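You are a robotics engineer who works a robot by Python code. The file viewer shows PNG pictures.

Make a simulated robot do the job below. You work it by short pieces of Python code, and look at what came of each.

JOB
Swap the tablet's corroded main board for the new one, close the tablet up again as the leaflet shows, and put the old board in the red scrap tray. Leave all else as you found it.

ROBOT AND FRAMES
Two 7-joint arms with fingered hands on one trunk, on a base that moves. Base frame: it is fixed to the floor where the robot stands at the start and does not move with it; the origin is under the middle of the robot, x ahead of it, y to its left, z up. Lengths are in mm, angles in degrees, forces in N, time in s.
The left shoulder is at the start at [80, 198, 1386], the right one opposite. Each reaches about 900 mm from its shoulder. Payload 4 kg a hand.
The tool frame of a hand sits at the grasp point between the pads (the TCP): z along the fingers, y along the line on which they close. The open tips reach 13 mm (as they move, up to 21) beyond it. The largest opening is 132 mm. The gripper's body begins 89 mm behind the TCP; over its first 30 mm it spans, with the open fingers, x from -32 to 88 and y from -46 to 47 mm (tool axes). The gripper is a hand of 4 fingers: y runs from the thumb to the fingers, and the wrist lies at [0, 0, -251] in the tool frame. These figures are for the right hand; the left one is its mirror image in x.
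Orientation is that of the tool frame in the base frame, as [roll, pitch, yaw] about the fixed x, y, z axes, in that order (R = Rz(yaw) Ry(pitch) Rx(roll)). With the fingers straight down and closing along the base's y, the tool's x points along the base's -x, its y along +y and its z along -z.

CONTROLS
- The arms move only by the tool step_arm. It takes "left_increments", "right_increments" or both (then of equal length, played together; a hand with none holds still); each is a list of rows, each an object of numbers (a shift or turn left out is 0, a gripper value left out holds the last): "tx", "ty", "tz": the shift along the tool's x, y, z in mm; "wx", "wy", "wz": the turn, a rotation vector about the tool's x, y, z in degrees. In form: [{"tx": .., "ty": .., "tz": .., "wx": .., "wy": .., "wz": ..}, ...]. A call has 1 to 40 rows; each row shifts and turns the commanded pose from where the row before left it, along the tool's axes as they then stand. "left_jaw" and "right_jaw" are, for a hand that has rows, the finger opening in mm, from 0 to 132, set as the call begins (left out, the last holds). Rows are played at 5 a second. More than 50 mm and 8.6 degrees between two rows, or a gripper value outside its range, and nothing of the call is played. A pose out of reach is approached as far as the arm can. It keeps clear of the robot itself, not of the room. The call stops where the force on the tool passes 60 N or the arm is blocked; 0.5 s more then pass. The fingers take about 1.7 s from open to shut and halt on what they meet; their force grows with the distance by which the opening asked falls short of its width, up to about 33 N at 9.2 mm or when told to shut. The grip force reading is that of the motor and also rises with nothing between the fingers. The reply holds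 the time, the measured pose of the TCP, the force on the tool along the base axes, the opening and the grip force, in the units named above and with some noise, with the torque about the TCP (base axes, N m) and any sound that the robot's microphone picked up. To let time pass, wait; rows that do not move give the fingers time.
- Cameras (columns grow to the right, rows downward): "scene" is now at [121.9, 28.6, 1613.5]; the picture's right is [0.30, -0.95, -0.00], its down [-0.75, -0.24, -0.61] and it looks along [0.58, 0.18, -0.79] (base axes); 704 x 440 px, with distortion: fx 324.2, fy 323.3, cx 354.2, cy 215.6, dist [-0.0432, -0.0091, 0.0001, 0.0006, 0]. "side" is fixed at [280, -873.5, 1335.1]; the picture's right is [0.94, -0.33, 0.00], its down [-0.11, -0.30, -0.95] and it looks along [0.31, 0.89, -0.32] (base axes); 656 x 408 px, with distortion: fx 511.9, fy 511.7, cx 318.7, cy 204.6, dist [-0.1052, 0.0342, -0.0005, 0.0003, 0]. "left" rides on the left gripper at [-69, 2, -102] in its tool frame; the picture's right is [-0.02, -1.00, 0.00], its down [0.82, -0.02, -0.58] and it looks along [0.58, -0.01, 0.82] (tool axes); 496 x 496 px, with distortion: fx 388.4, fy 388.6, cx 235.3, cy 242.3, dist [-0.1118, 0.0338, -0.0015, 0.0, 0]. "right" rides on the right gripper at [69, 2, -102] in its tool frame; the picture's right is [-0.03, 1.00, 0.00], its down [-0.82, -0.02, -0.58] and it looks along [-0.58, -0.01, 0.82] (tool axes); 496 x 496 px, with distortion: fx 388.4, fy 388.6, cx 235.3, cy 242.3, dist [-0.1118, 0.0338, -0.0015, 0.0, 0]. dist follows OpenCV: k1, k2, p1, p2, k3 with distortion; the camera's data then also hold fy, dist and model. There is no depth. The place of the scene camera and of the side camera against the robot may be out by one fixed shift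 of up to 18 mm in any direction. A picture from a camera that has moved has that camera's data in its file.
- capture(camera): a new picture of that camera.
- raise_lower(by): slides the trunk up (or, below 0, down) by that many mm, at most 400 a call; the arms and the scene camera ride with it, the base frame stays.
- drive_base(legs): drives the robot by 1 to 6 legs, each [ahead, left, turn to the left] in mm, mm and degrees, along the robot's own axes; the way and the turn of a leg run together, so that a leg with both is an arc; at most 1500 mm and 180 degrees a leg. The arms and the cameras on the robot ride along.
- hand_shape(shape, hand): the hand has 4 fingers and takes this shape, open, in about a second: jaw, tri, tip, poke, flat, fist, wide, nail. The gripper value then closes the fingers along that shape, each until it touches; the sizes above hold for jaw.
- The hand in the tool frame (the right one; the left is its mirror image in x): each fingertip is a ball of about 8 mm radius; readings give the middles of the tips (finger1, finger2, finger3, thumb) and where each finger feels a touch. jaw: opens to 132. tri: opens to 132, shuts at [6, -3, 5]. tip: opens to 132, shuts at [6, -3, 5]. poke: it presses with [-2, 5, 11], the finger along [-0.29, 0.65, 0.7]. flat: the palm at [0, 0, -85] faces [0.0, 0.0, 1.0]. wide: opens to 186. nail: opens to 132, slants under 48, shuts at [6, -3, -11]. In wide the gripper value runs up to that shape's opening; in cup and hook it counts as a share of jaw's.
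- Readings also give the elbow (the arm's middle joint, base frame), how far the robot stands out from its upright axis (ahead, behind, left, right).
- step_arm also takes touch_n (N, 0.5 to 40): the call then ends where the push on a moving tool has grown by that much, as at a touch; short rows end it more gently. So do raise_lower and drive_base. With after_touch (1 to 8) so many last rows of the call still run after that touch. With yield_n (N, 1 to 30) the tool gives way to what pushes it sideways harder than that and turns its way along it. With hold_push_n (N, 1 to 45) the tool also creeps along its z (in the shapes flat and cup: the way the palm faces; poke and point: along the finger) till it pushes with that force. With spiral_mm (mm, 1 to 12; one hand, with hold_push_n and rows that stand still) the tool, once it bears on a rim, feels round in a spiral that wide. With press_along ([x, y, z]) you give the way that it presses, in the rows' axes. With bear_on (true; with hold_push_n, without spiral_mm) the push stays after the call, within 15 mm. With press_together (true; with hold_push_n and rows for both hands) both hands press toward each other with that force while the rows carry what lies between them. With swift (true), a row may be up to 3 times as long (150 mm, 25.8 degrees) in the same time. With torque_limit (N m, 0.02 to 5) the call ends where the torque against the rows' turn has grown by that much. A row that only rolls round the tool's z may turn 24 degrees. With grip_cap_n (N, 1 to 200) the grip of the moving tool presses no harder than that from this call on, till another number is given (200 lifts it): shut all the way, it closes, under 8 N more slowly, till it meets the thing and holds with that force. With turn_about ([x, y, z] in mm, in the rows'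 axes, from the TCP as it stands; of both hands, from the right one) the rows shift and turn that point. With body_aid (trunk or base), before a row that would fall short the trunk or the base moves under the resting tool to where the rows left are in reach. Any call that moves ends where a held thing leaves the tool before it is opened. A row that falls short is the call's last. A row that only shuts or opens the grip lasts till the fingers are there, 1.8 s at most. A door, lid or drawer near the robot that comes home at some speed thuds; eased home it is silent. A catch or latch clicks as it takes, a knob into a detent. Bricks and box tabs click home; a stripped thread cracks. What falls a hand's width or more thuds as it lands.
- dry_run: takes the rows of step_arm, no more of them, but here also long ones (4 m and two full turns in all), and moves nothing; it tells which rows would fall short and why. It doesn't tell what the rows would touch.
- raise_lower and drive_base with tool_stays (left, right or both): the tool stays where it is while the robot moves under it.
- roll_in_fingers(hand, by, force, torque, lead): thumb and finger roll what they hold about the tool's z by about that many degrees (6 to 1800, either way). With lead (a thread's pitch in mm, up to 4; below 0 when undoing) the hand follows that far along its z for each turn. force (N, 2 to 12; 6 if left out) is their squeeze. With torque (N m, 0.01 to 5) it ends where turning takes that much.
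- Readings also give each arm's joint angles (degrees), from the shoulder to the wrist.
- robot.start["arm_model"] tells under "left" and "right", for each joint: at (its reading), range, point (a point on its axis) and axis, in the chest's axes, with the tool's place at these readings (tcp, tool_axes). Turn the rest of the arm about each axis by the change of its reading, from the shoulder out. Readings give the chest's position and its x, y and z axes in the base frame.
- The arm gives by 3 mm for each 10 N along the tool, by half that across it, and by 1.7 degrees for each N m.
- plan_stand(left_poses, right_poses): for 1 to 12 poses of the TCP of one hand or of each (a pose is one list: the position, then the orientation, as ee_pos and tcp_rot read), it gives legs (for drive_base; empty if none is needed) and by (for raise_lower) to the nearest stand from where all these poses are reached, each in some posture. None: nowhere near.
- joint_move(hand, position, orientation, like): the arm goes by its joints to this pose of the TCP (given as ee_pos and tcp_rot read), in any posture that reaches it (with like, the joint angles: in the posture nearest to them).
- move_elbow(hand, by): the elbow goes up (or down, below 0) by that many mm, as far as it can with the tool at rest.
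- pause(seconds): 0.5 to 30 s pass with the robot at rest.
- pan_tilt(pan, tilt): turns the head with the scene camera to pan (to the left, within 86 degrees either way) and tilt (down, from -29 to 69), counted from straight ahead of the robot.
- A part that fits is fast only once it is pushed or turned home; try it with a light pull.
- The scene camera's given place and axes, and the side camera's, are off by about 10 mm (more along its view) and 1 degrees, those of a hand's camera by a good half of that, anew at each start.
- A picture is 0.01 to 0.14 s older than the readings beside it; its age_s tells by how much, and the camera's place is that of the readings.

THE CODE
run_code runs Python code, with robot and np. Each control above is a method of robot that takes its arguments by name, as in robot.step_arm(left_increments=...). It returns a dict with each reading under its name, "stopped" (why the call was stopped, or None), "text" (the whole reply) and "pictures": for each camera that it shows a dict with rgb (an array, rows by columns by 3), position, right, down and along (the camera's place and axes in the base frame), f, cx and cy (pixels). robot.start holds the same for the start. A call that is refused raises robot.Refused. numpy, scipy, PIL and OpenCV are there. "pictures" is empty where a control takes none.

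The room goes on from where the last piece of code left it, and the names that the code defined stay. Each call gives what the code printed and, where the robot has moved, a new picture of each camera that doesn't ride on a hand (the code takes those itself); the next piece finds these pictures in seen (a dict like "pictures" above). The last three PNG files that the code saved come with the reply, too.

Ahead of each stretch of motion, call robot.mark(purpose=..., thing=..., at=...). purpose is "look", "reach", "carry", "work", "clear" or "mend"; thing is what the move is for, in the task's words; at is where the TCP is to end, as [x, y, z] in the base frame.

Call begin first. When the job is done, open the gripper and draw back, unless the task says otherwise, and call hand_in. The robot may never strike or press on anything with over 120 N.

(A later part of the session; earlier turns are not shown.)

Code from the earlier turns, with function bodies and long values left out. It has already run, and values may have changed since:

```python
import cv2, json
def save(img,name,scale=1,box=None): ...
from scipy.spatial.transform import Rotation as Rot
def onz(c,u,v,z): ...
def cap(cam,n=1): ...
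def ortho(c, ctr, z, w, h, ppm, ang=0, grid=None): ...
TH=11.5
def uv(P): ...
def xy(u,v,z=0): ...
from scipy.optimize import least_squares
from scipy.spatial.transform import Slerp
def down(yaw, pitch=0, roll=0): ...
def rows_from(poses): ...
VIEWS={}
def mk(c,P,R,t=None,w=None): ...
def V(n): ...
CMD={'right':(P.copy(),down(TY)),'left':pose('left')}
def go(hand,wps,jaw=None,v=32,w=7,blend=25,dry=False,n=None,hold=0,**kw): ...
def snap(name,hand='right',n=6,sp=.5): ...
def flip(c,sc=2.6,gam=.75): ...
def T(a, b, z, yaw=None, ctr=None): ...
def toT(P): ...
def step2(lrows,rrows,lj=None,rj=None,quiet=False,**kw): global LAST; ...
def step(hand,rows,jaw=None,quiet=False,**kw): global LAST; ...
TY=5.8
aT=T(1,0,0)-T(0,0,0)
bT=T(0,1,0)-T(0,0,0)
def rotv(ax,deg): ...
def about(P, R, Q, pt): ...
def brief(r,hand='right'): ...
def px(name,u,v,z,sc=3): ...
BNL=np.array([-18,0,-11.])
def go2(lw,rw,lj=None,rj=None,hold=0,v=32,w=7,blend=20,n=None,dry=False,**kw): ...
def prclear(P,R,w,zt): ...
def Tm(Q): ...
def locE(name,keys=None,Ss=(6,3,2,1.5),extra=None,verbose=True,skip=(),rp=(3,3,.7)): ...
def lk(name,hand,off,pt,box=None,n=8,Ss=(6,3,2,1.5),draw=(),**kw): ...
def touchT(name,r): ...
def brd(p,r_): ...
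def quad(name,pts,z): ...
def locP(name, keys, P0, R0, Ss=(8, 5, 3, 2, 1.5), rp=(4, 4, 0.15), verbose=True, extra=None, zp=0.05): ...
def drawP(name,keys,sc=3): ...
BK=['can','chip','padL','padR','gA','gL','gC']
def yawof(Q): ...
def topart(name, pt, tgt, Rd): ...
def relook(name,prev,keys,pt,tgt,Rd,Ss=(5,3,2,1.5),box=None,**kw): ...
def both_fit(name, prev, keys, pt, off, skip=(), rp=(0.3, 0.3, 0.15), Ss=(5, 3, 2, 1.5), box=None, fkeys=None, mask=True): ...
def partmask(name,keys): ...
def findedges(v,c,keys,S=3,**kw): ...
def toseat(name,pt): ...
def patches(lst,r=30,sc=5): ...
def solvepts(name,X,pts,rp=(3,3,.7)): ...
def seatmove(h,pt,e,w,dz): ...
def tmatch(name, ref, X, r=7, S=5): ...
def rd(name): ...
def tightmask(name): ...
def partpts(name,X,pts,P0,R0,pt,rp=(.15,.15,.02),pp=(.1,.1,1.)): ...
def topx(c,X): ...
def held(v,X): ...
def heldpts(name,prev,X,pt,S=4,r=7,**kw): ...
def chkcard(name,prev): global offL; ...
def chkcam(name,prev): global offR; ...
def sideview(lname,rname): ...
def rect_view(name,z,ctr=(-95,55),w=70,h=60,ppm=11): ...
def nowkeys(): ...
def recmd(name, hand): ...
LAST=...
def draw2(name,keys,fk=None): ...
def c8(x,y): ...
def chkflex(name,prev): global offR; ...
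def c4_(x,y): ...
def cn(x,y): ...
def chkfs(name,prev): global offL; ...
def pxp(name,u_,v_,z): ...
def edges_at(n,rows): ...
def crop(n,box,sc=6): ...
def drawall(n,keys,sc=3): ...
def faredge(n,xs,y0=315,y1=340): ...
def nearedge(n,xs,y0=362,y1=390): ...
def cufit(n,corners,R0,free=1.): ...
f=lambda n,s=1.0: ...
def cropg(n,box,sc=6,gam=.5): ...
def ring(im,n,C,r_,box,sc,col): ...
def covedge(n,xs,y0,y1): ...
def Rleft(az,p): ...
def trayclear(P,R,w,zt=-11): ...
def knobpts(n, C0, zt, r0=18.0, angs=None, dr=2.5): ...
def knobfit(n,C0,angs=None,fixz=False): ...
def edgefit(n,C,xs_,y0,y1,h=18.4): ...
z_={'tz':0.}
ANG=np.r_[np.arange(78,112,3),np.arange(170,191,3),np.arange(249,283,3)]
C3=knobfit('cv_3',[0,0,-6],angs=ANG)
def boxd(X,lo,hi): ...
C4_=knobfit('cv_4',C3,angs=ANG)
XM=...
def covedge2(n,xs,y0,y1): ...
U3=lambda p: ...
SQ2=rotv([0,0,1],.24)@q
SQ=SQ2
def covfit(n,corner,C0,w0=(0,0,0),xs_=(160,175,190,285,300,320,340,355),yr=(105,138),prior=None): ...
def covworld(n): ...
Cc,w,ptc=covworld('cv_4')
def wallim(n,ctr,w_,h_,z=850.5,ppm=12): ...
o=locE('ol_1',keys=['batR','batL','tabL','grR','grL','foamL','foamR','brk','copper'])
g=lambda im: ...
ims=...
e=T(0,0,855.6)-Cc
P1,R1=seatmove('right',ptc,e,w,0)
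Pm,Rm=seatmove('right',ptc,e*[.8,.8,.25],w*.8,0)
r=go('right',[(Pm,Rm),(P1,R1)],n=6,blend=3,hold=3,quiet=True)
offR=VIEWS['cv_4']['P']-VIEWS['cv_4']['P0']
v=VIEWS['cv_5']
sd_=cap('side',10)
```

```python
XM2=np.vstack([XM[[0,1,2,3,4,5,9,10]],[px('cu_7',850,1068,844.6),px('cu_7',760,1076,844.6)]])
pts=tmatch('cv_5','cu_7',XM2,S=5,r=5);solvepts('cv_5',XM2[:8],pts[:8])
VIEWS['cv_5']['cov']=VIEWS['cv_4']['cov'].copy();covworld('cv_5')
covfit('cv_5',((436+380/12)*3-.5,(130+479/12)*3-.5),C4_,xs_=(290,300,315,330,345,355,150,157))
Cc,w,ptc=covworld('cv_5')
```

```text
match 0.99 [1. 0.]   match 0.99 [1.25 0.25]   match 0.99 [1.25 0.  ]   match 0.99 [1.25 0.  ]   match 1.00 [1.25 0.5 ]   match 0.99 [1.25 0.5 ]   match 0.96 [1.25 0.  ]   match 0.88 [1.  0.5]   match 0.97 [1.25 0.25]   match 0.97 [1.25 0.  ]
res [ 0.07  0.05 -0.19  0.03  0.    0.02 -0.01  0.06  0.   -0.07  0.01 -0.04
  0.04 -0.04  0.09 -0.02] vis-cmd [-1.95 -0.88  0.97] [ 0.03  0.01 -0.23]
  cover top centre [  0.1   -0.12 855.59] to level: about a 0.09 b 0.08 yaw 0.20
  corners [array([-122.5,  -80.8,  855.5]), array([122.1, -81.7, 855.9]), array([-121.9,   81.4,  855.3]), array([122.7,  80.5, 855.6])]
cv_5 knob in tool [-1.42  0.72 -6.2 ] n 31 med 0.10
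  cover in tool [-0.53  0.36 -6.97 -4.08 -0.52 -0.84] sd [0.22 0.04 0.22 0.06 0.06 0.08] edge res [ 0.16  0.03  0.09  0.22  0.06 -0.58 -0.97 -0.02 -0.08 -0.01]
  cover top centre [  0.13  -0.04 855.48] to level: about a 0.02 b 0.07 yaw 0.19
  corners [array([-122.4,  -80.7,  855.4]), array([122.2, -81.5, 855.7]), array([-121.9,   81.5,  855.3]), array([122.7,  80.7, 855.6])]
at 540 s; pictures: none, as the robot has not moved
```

```python
P1,R1=seatmove('right',ptc,-.1*aT,np.array([0,0,.15]),0)
poses=[CMD['right']]+[(P1+[0,0,-d],R1) for d in(1.3,2.6,3.7,4.7,5.7)]
r=step('right',rows_from(poses)+[{'tz':0.}]*3,quiet=True);brief(r)
offR=VIEWS['cv_5']['P']-VIEWS['cv_5']['P0']
snap('cv_6','right',8);v=VIEWS['cv_6'];v['P']=v['P0']+offR+[0,0,2]
pts=tmatch('cv_6','cu_7',XM2,S=6,r=5);solvepts('cv_6',XM2,pts)
save(cropg('cv_6',(436,130,496,180),12,.6),'b.png')
sd_=cap('side',10);save(cv2.resize(np.clip((sd_['rgb'][215:300,330:465]/255.)**.7*270,0,255).astype(np.uint8),None,fx=11,fy=11,interpolation=cv2.INTER_CUBIC),'c.png')
```

```text
t 541.8 None w 11.4 gf 17.7 F [-4.24, -1.8, 4.28] Fo [0.27, -0.07, -0.16] 
  touch [[16.2, 7.4, 2.0], [-17.3, 8.1, 2.2], [-17.0, -6.6, 3.3], [15.6, -8.2, 1.2]] 
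  tips [[17.8, 8.3, 1.6], [-17.4, 9.6, 2.3], [-18.2, -7.1, 2.6], [19.7, -7.6, 3.4]]
  >> heard: snap
   match 0.99 [ 0.75 -0.25]   match 0.98 [1.25 0.25]   match 0.98 [ 0.75 -0.25]   match 0.99 [ 1.   -0.25]   match 0.99 [1.5  0.25]   match 0.99 [1.5  0.25]   match 0.96 [ 1.   -0.25]   match 0.93 [1.5 0. ]   match 0.97 [1.5  0.25]   match 0.98 [1.25 0.  ]
res [ 0.19  0.16  0.04 -0.17  0.19  0.03 -0.01  0.05 -0.03 -0.16  0.01 -0.13
 -0.14 -0.03  0.08  0.25 -0.23 -0.12 -0.1   0.08] vis-cmd [-2.73 -1.26  3.57] [ 0.03  0.04 -0.12]
at 542 s; pictures: scene, side, b.png, c.png
```

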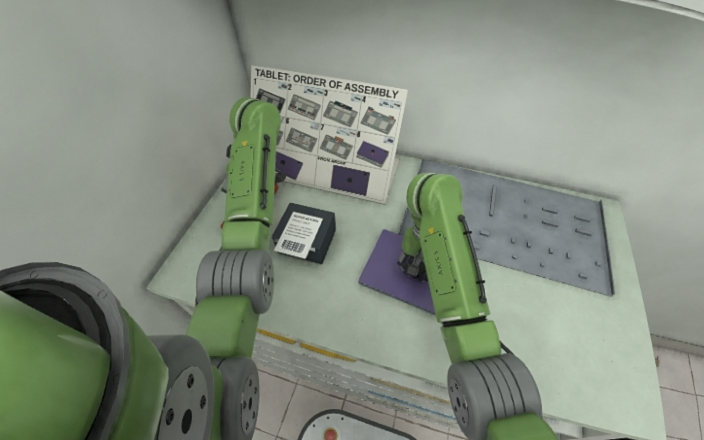

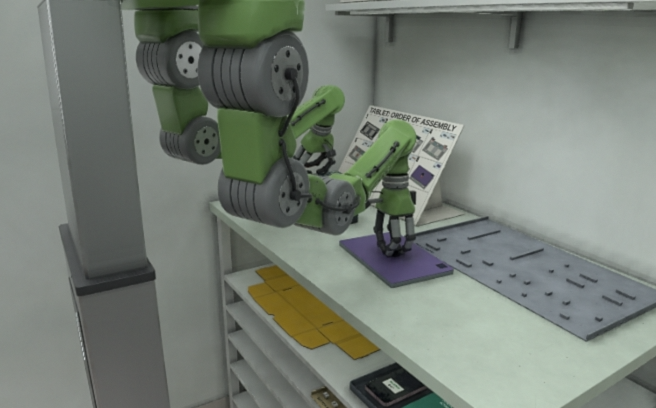

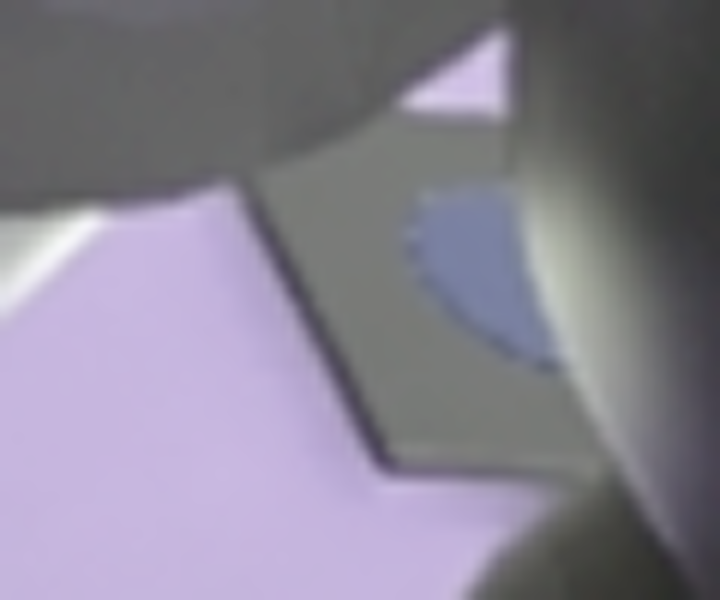

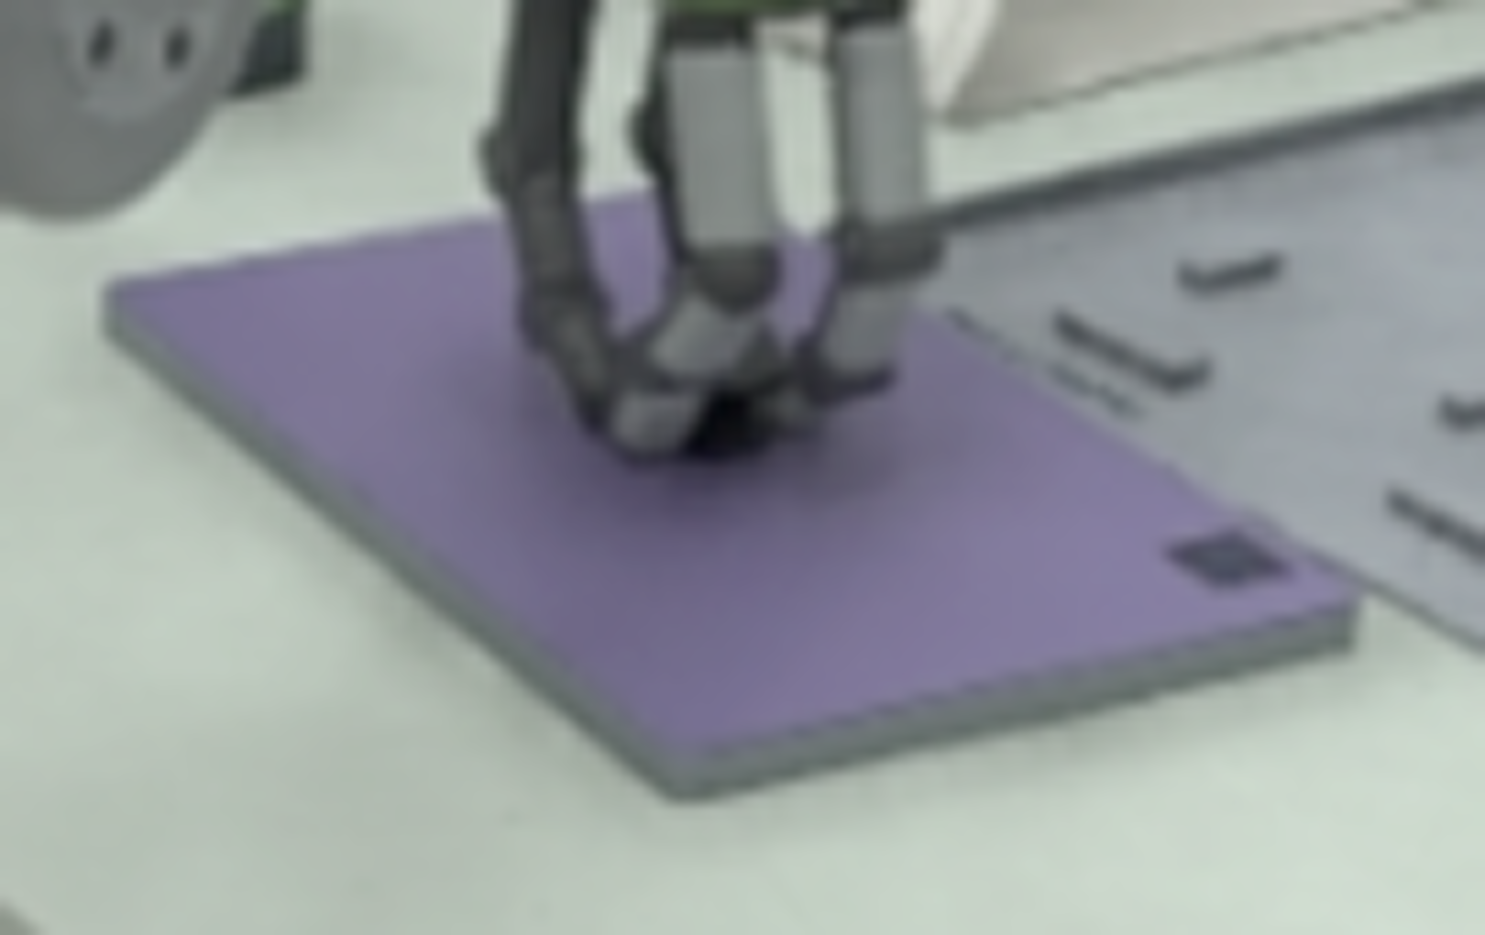

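```python
covfit('cv_6',((436+388/12)*3-.5,(130+476/12)*3-.5),C4_,xs_=(290,300,315,330,345,355,150,157))
Cc,w,ptc=covworld('cv_6')
snap('ol_5','left',8);v=VIEWS['ol_5'];v['P']=v['P0']+np.array([0,.8,.5]);pv=VIEWS['ol_3']
locP('ol_5',BK,pv['Pp'],pv['Rp'],Ss=(10,8,5,3,2,1.5),rp=(.1,.1,.1));print(toT(v['Pp']+v['Rp']@BNL))
save(drawP('ol_5',BK),'a.png',1,(0,700,1488,1488))
for lab,p in[('left rim outer far',(168,1128)),('left rim outer near',(16,1440)),('left rim inner',(42,1410)),('near rim inner l',(120,1472)),('near rim inner m',(750,1482)),('near rim inner r',(1450,1443)),('right rim outer far',(1432,1130)),('right rim outer',(1486,1225)),('right inner',(1392,1135))]:
    print(lab,[np.round(uv(px('ol_5',*p,z)),1)[:2] for z in(860,865)])
print('table left edge',np.round(uv(px('ol_5',780,815,840.9)),1))
save(ortho(V('ol_5'),xy(875,390,865),865,230,130,6,ang=TH+90,grid=10),'b.png')
```

```text
cv_6 knob in tool [-1.45  0.72 -6.24] n 31 med 0.12
  cover in tool [-0.39  0.36 -7.12 -4.04 -0.67 -0.8 ] sd [0.22 0.04 0.22 0.06 0.06 0.09] edge res [ 0.11 -0.06  0.01  0.11 -0.58 -0.93  0.09 -0.01  0.08  0.01]
  cover top centre [  0.37  -0.89 852.53] to level: about a -0.30 b 0.23 yaw 0.15
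  corners [array([-122.1,  -81.7,  851.6]), array([122.5, -82.3, 852.6]), array([-121.7,   80.5,  852.5]), array([122.9,  79.9, 853.4])]
locP ol_5 n 46 inl 40 med 0.16 d [ 0.65 -1.03  0.59  0.33 -0.01 -3.7 ] sd [0.07 0.06 0.16 0.14 0.26 0.14]
[-15.24  58.48 854.65]
left rim outer far [array([773.8, 426.9]), array([777.1, 422.5])]
left rim outer near [array([775.5, 377.7]), array([778.7, 375.1])]
left rim inner [array([776.8, 381.5]), array([780. , 378.8])]
near rim inner l [array([790. , 374.4]), array([792.7, 372. ])]
near rim inner m [array([864.3, 375.1]), array([864.3, 372.6])]
near rim inner r [array([949.5, 376.9]), array([946.5, 374.4])]
right rim outer far [array([971., 426.]), array([967.2, 421.7])]
right rim outer [array([970.6, 408.1]), array([966.8, 404.4])]
right inner [array([963.9, 425.3]), array([960.4, 421. ])]
table left edge [870.  544.4 840.9]
at 542 s; pictures: a.png, b.png
```

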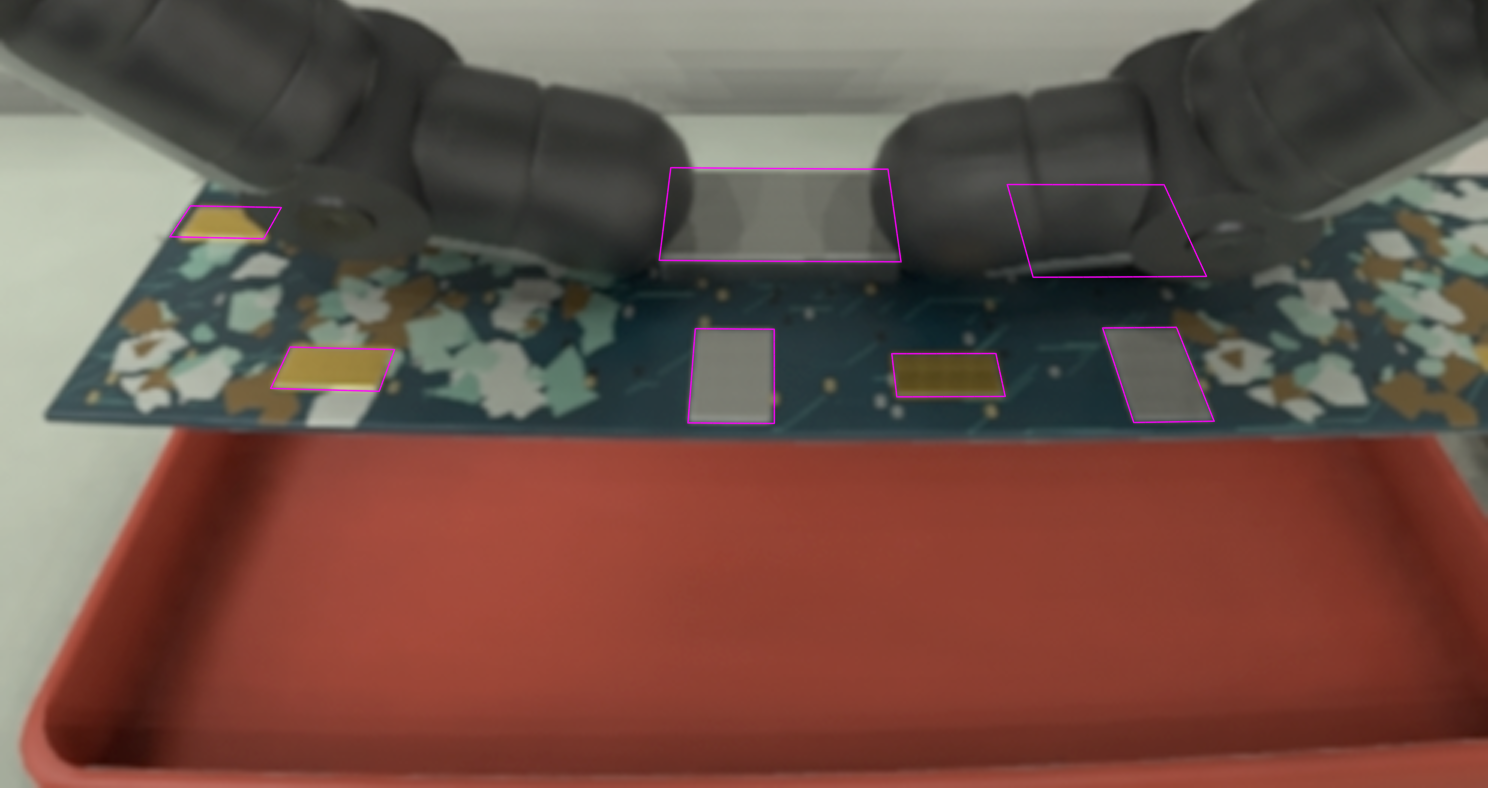

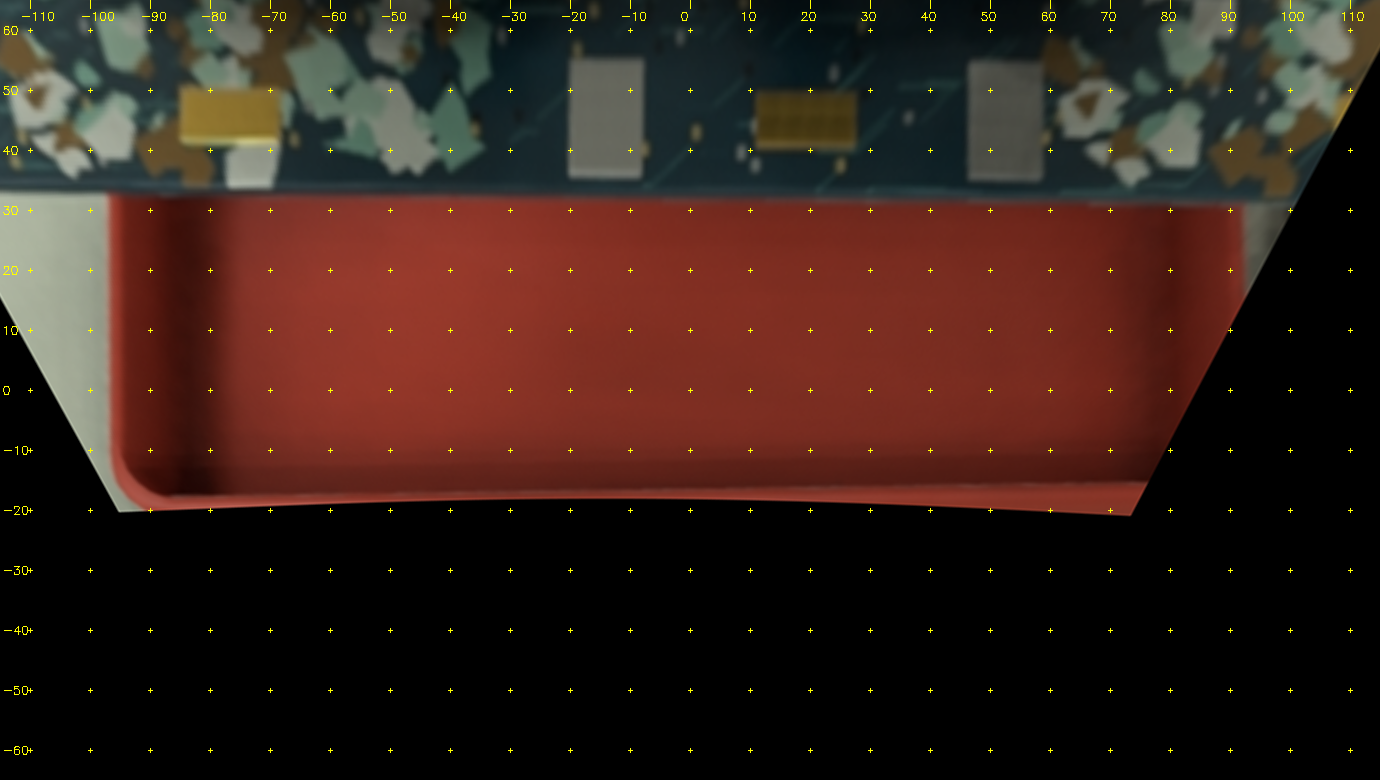

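```python
P,R=CMD['right'];Pl,Rl=CMD['left'];offL=np.array([0,.8,.5])
Pl2,Rl2=about(Pl,Rl,rotv([0,0,1],1.4),BNL);cur=Pl2+offL+Rl2@BNL;Pl2=Pl2+(xy(857.8,400,884)-cur)
print(prclear(Pl2,Rl2,16,-11))
robot.mark(purpose='work',thing='back cover (light pull to try it)',at=(P+[0,0,4.1]).tolist())
r=go2([(Pl2+[0,0,25],Rl2),(Pl2,Rl2)],[(P+[0,0,4.1]-.8*bT,R)],n=7,blend=10,hold=4);brief(r,'left');brief(r,'right')
snap('ol_6','left',8);v=VIEWS['ol_6'];v['P']=v['P0']+offL
save(cv2.resize(v['rgb'][::-1,::-1].copy(),None,fx=3,fy=3,interpolation=cv2.INTER_CUBIC),'a.png')
sd_=cap('side',10);save(cv2.resize(np.clip((sd_['rgb'][215:300,330:465]/255.)**.7*270,0,255).astype(np.uint8),None,fx=11,fy=11,interpolation=cv2.INTER_CUBIC),'c.png')
```

```text
30.7445863543185
t 544.5 None w 5.3 gf 18.6 F [-0.13, -0.14, -0.15] Fo [-0.17, -0.64, -3.78] 
  touch [[-22.3, 12.5, -3.6], None, None, [-20.6, -10.1, -3.1]] 
  tips [[-18.2, 17.3, -9.9], [18.1, 6.0, -11.5], [18.3, -5.1, -12.3], [-19.1, -15.1, -9.7]]
t 544.5 None w 11.3 gf 18.1 F [-0.17, -0.64, -3.78] Fo [-0.13, -0.14, -0.15] 
  touch [[15.7, 8.1, 1.6], [-17.0, 7.8, 1.5], [-17.6, -7.4, 2.9], [16.8, -8.4, 0.3]] 
  tips [[17.8, 8.3, 1.6], [-17.4, 9.6, 2.3], [-18.2, -7.1, 2.6], [19.7, -7.6, 3.4]]
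at 545 s; pictures: scene, side, a.png, c.png
```

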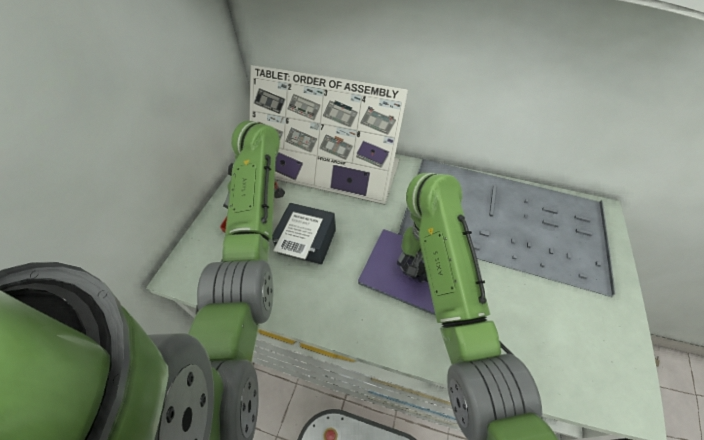

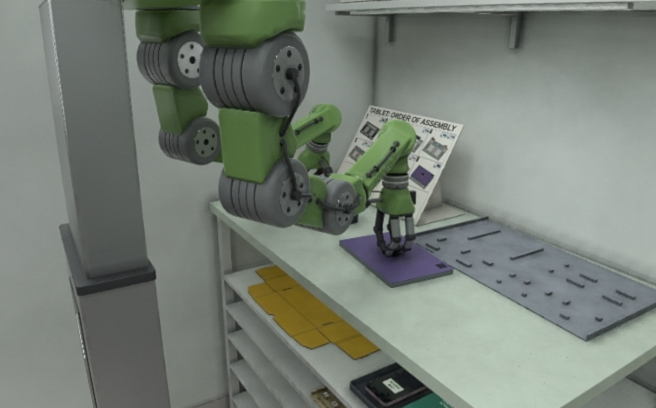

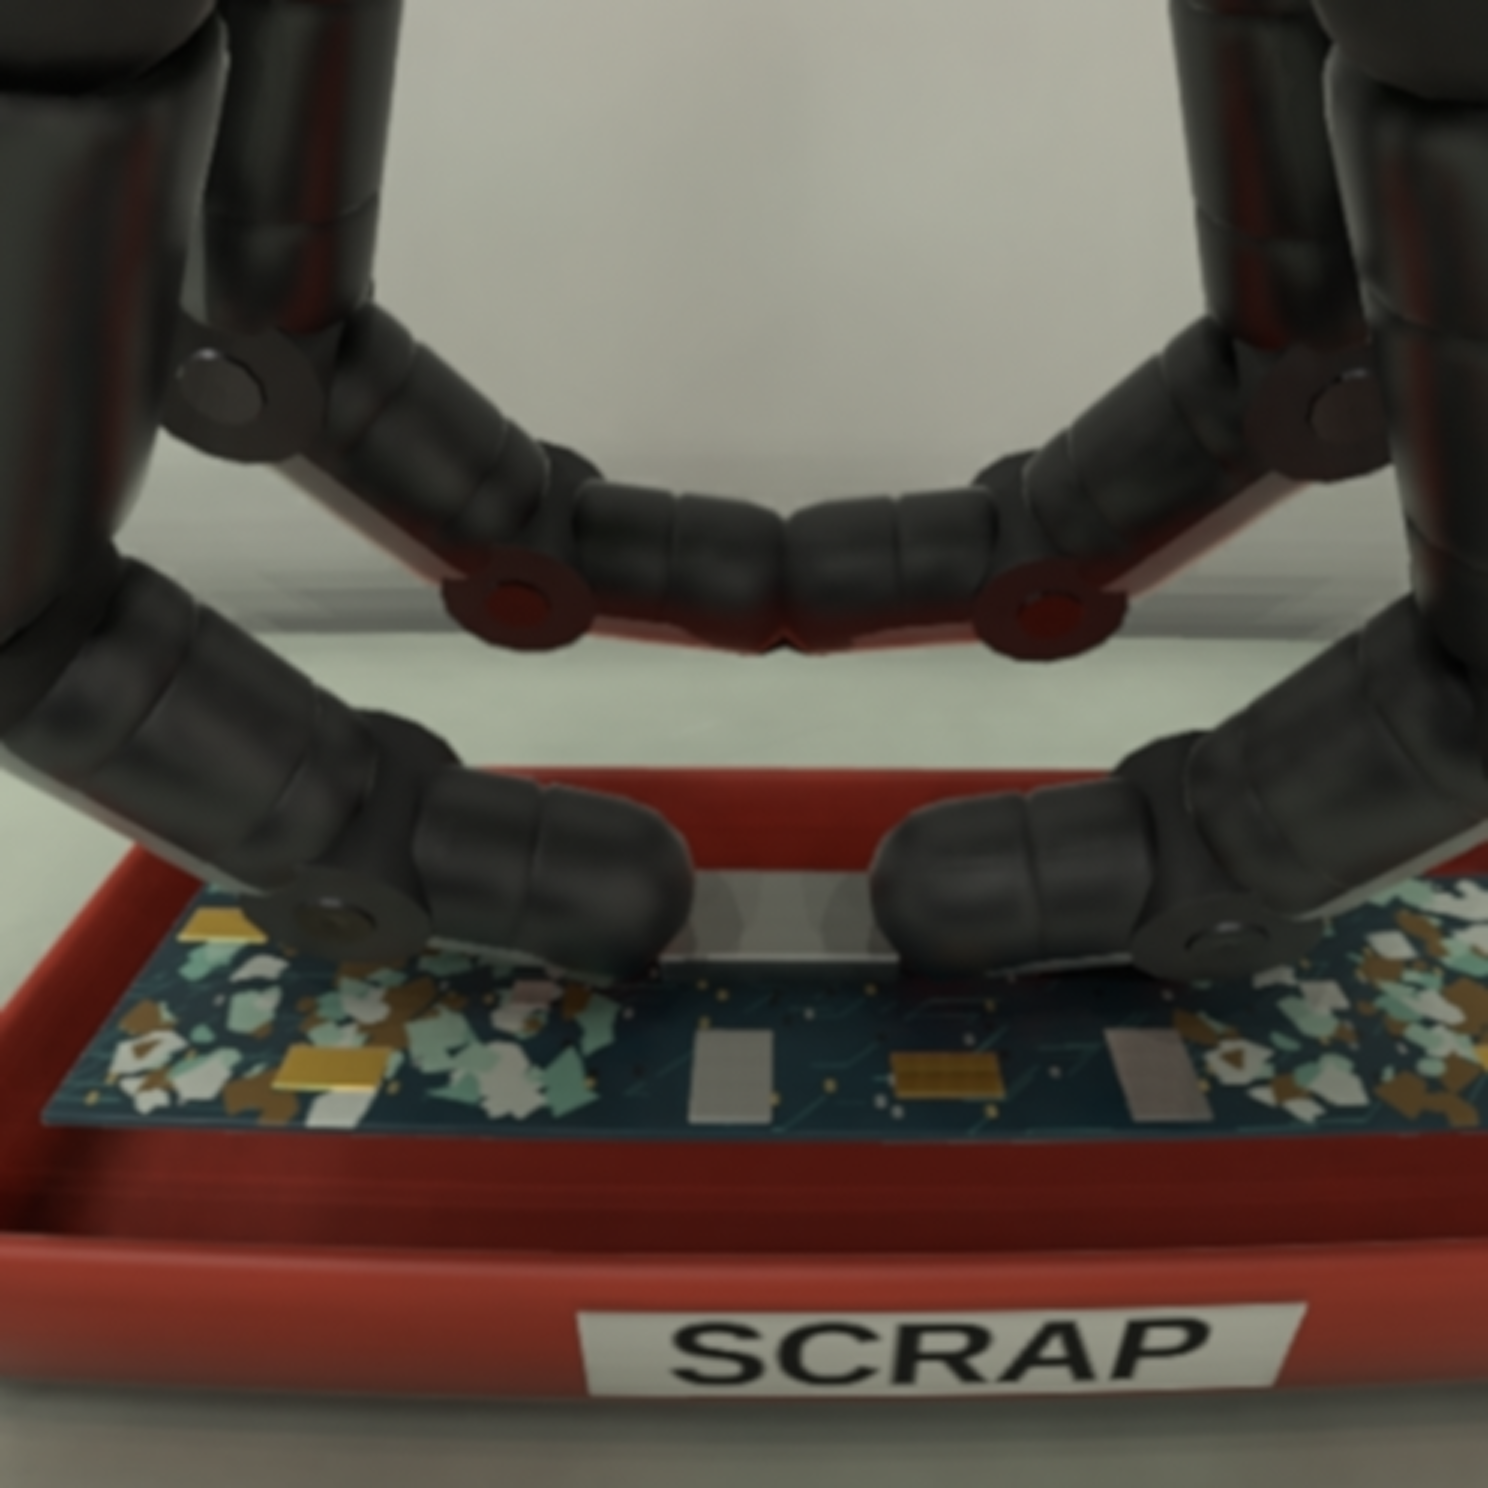

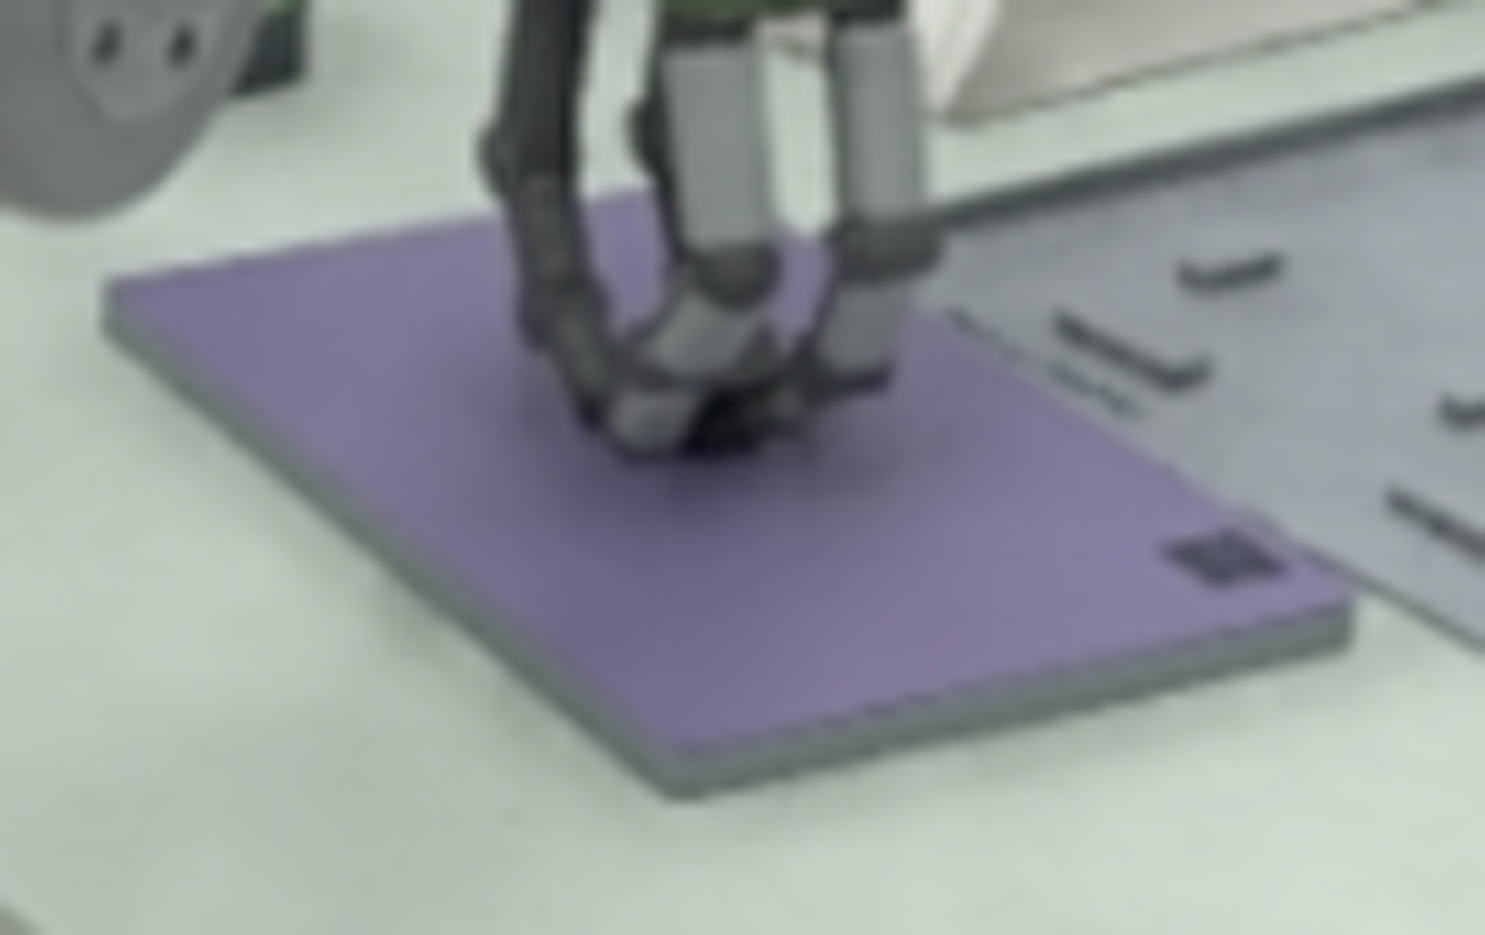

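```python
for z in(860,863,866,869):
    print(z,'near inner',np.round(uv(px('ol_5',750,1480,z))[1],1),np.round([uv(px('ol_6',*p,z))[1] for p in[(100,1237),(750,1252),(1400,1240)]],1),'far outer',np.round([uv(px('ol_6',*p,z))[1] for p in[(520,767),(780,768),(1080,770)]],1),'left outer',np.round(uv(px('ol_5',168,1128,z))[0],1),np.round(uv(px('ol_6',60,935,z))[0],1))
print('tray foot',np.round(uv(px('ol_6',750,1400,843)),1))
v=VIEWS['ol_6'];pv=VIEWS['ol_5'];locP('ol_6',BK,pv['Pp'],pv['Rp'],Ss=(4,3,2,1.5),rp=(.1,.1,.1))
Bw=lambda a_,b_:uv(v['P']+v['R']@(v['Rp'].T@(T(a_,b_,844.9)-v['Pp'])))
print([np.round(Bw(a_,b_),1) for a_ in(-75.5,75.5) for b_ in(37,73)])
print([np.round(uv(v['P']+v['R']@np.array(t)),1) for t in LAST['left_fingertips']])
print('near-left board corner',toT(pxp('ol_6',42,1120,844.9)),toT(pxp('ol_6',750,1138,844.9)))
```

```text
860 near inner 375.3 [377.5 378.4 379.2] far outer [458.4 458.9 459.3] left outer 773.8 772.3
863 near inner 373.8 [375.4 376.3 377. ] far outer [453.5 454.  454.3] left outer 775.8 775.3
866 near inner 372.3 [373.3 374.1 374.8] far outer [448.6 449.  449.4] left outer 777.8 778.3
869 near inner 370.8 [371.1 371.9 372.6] far outer [443.7 444.1 444.4] left outer 779.7 781.2
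tray foot [856.4 374.6 843. ]
locP ol_6 n 51 inl 42 med 0.17 d [ 0.04  0.    0.27  0.07 -0.55  0.  ] sd [0.06 0.06 0.09 0.14 0.14 0.14]
[array([797.8, 377.5, 874.7]), array([797.2, 413.5, 874.4]), array([948.8, 379.8, 873.9]), array([948.2, 415.8, 873.6])]
[array([875. , 400. , 882.9]), array([864.3, 432.7, 899.1]), array([853.2, 432.7, 900. ]), array([842.6, 399.7, 882.4])]
near-left board corner [-75.08  37.3  844.9 ] [-16.77  37.21 844.9 ]
at 545 s; pictures: none, as the robot has not moved
```

```python
P,R=CMD['right'];Pl,Rl=CMD['left']
vdir=xy(0,1,0)-xy(0,0,0)
Pl3=Pl+4*vdir+[0,0,-27.6]
Kc=VIEWS['cv_6']['P']+VIEWS['cv_6']['R']@VIEWS['cv_6']['cov'][:3]-.8*bT;ptk=VIEWS['cv_6']['cov'][:3]
P2,R2=about(P,R,rotv([0,0,1],22.5-TY),ptk);P2=P2+np.r_[730.3-Kc[0],103.2-Kc[1],-1.3];print(Kc,P2)
Pa=P+(P2-P)*[.15,.15,1]
lw=[(Pl+4*vdir+[0,0,-9],Rl),(Pl3,Rl)];rw=[(Pa,Slerp([0,1],Rot.from_matrix([R,R2]))(.08).as_matrix()),(P2,R2)]
ok=go2(lw,rw,n=12,blend=6,dry=True)
robot.mark(purpose='carry',thing='old main board into the red scrap tray; tablet back to its place',at=Pl3.tolist())
if ok:
    r=go2(lw,rw,n=12,blend=6,hold=3);brief(r,'left');brief(r,'right')
    snap('ol_7','left',8);v=VIEWS['ol_7'];v['P']=v['P0']+offL
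    save(cv2.resize(v['rgb'][::-1,::-1].copy(),None,fx=3,fy=3,interpolation=cv2.INTER_CUBIC),'a.png',1,(0,400,1488,1488))
    snap('cv_7','right',8);save(np.hstack([flip(VIEWS['cv_7'],1.5,.7),flip(VIEWS['cov_grip'],1.5,.7)]),'b.png')
```

```text
[809.09  99.54 870.93] [732.96 103.46 863.09]
12 rows every row is in reach
left fingertips at the last pose, as now bent (base frame): [[777.0, 570.0, 853.0], [760.0, 599.0, 869.0], [749.0, 597.0, 869.0], [746.0, 563.0, 853.0]]
right fingertips at the last pose, as now bent (base frame): [[713.0, 103.0, 860.0], [746.0, 117.0, 860.0], [752.0, 103.0, 86
t 548.0 None w 5.4 gf 17.9 F [-0.98, 0.01, 4.49] Fo [-0.25, -0.62, -1.89] 
  touch [[-22.1, 11.7, -3.1], None, None, [-19.5, -9.3, -3.4]] 
  tips [[-18.2, 17.3, -9.9], [18.1, 6.0, -11.5], [18.3, -5.1, -12.3], [-19.1, -15.1, -9.7]]
t 548.0 None w 10.8 gf 18.2 F [-0.25, -0.62, -1.89] Fo [-0.98, 0.01, 4.49] 
  touch [[15.9, 8.1, 2.1], [-16.7, 8.3, 0.9], [-16.4, -7.2, 3.3], [15.9, -7.4, 0.8]] 
  tips [[17.8, 8.3, 1.6], [-17.6, 8.5, 1.7], [-18.2, -7.1, 2.6], [19.7, -7.6, 3.4]]
at 548 s; pictures: scene, side, a.png, b.png
```

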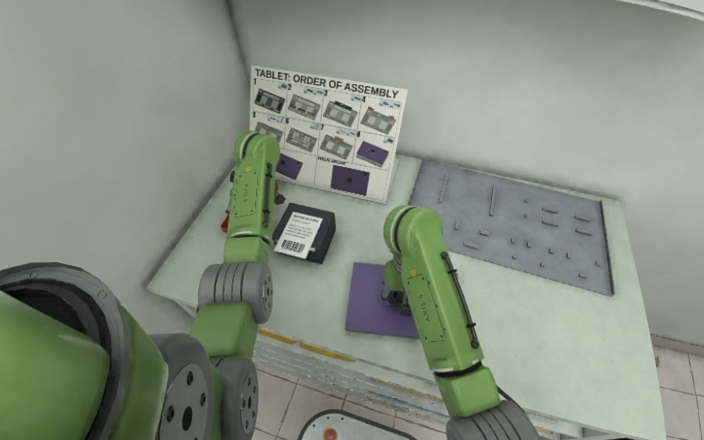

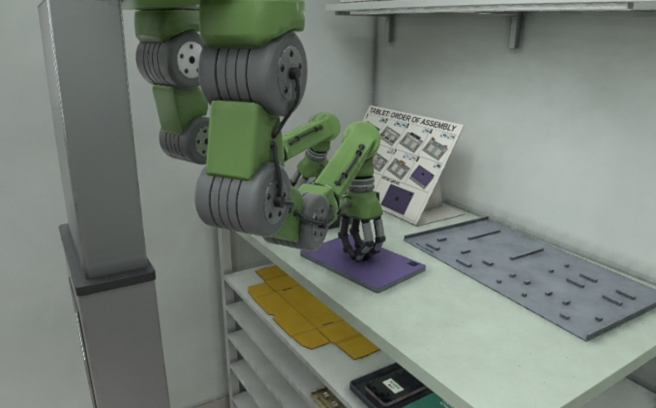

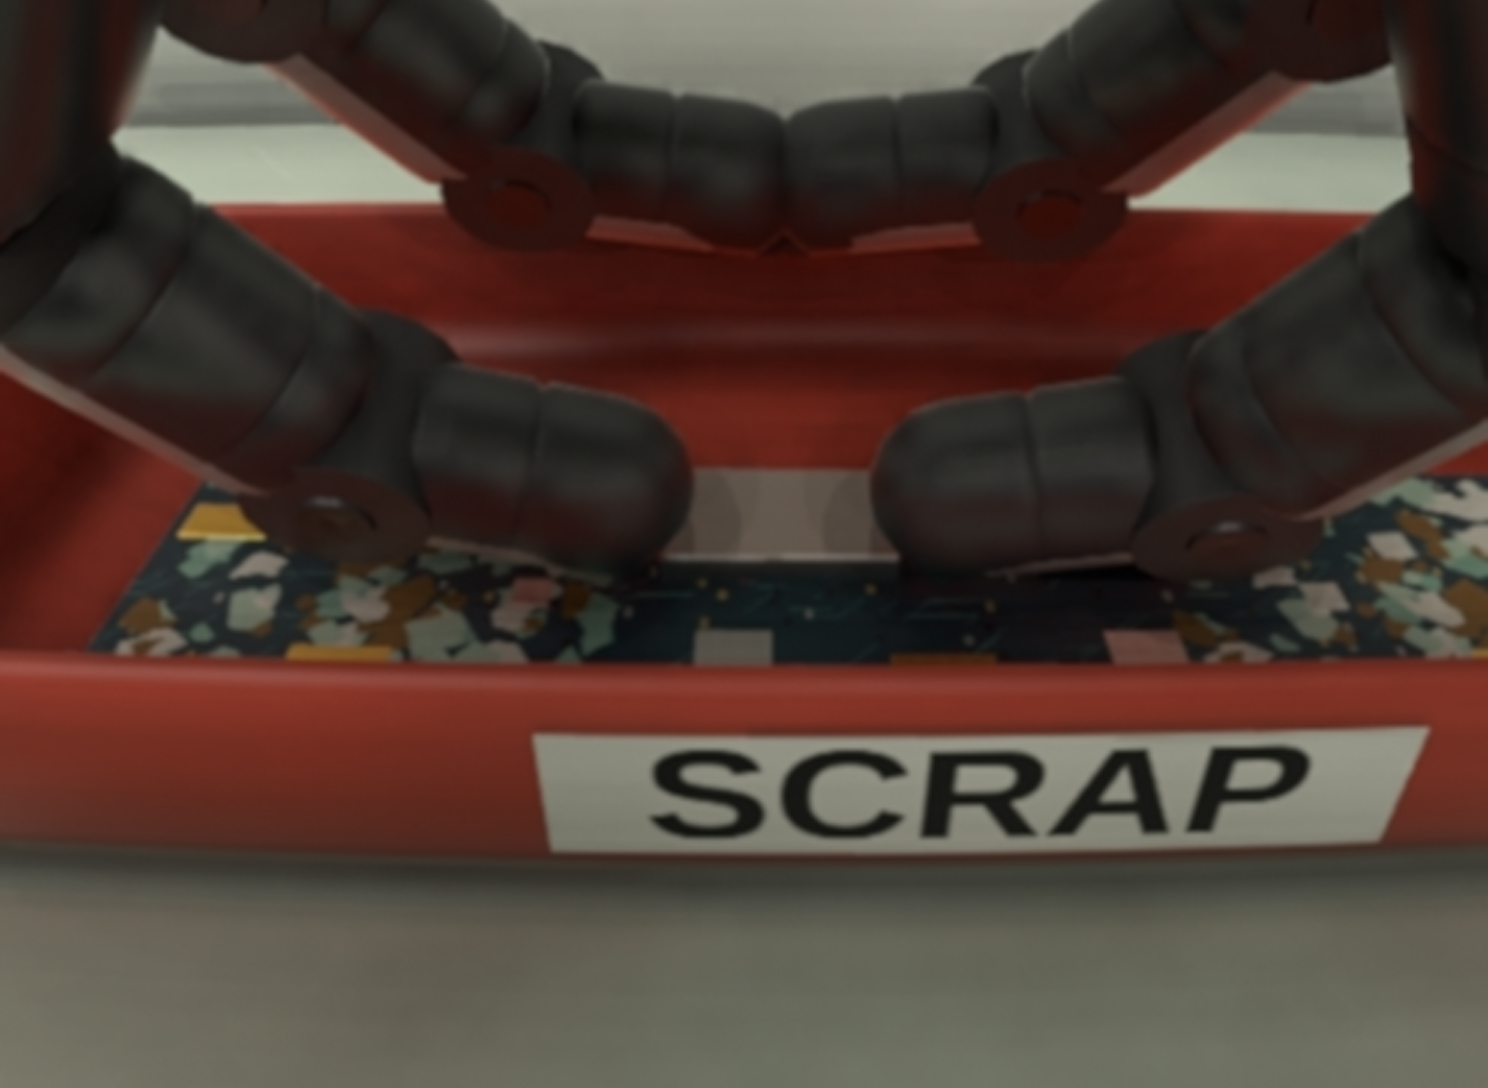

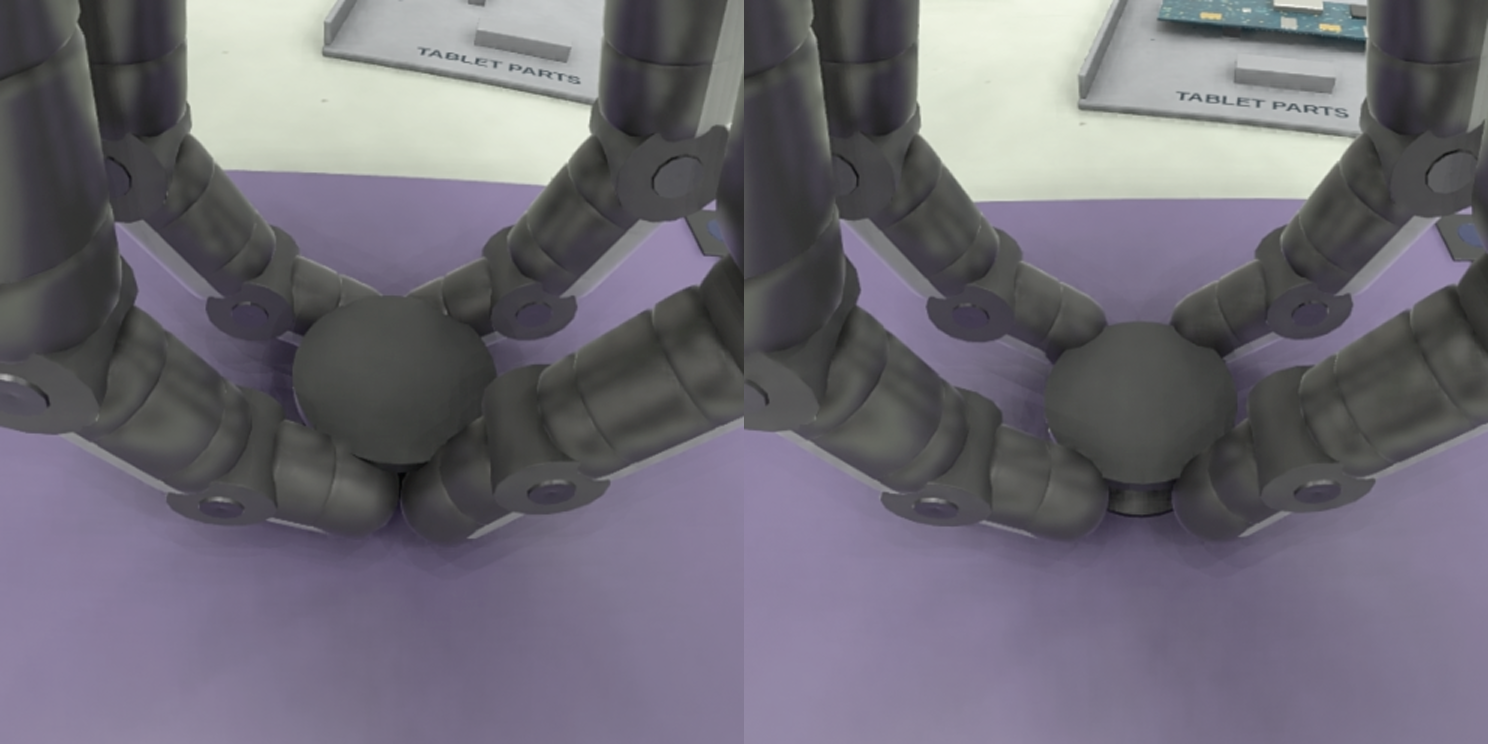

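```python
P,R=CMD['right'];Pl,Rl=CMD['left']
robot.mark(purpose='clear',thing='old main board and back cover',at=(P+[0,0,110]).tolist())
Pv,Rv=about(P,R,down(22.5)@R.T,np.array([0,0,3.]));sl=Slerp([0,1],Rot.from_matrix([R,Rv]))
rp_=[(P,R)]+[(P+(Pv-P)*t+[0,0,z],sl(t).as_matrix()) for t,z in((0,0),(.15,.6),(.5,2.2),(.85,4),(1,5))]
lp_=[(Pl+[0,0,z],Rl) for z in(0,.8,1.6,2.4,3.5,5)]
r=step2(rows_from(lp_)+[z_],rows_from(rp_)+[z_],lj=24,rj=50,quiet=True);brief(r,'left');brief(r,'right')
snap('cv_8','right',4);snap('ol_8','left',4)
save(np.hstack([flip(VIEWS['cv_8'],1.5,.7),cv2.resize(VIEWS['ol_8']['rgb'][::-1,::-1].copy(),None,fx=1.5,fy=1.5,interpolation=cv2.INTER_CUBIC)]),'a.png')
```

```text
t 551.3 None w 24.3 gf 0.1 F [-0.6, -0.1, -0.5] Fo None 
  touch None 
  tips [[-18.3, 19.7, -11.3], [18.1, 20.0, -10.7], [17.3, -20.1, -11.1], [-17.7, -20.0, -11.0]]
t 551.3 None w 51.9 gf 0.0 F [-0.6, 1.0, -2.4] Fo None 
  touch [[14.0, 32.9, 0.5], [-14.0, 32.9, 0.0], None, None] 
  tips [[18.5, 35.7, 5.6], [-17.8, 35.3, 6.5], [-17.9, -33.6, 5.4], [17.2, -33.3, 5.4]]
at 552 s; pictures: scene, side, a.png
```

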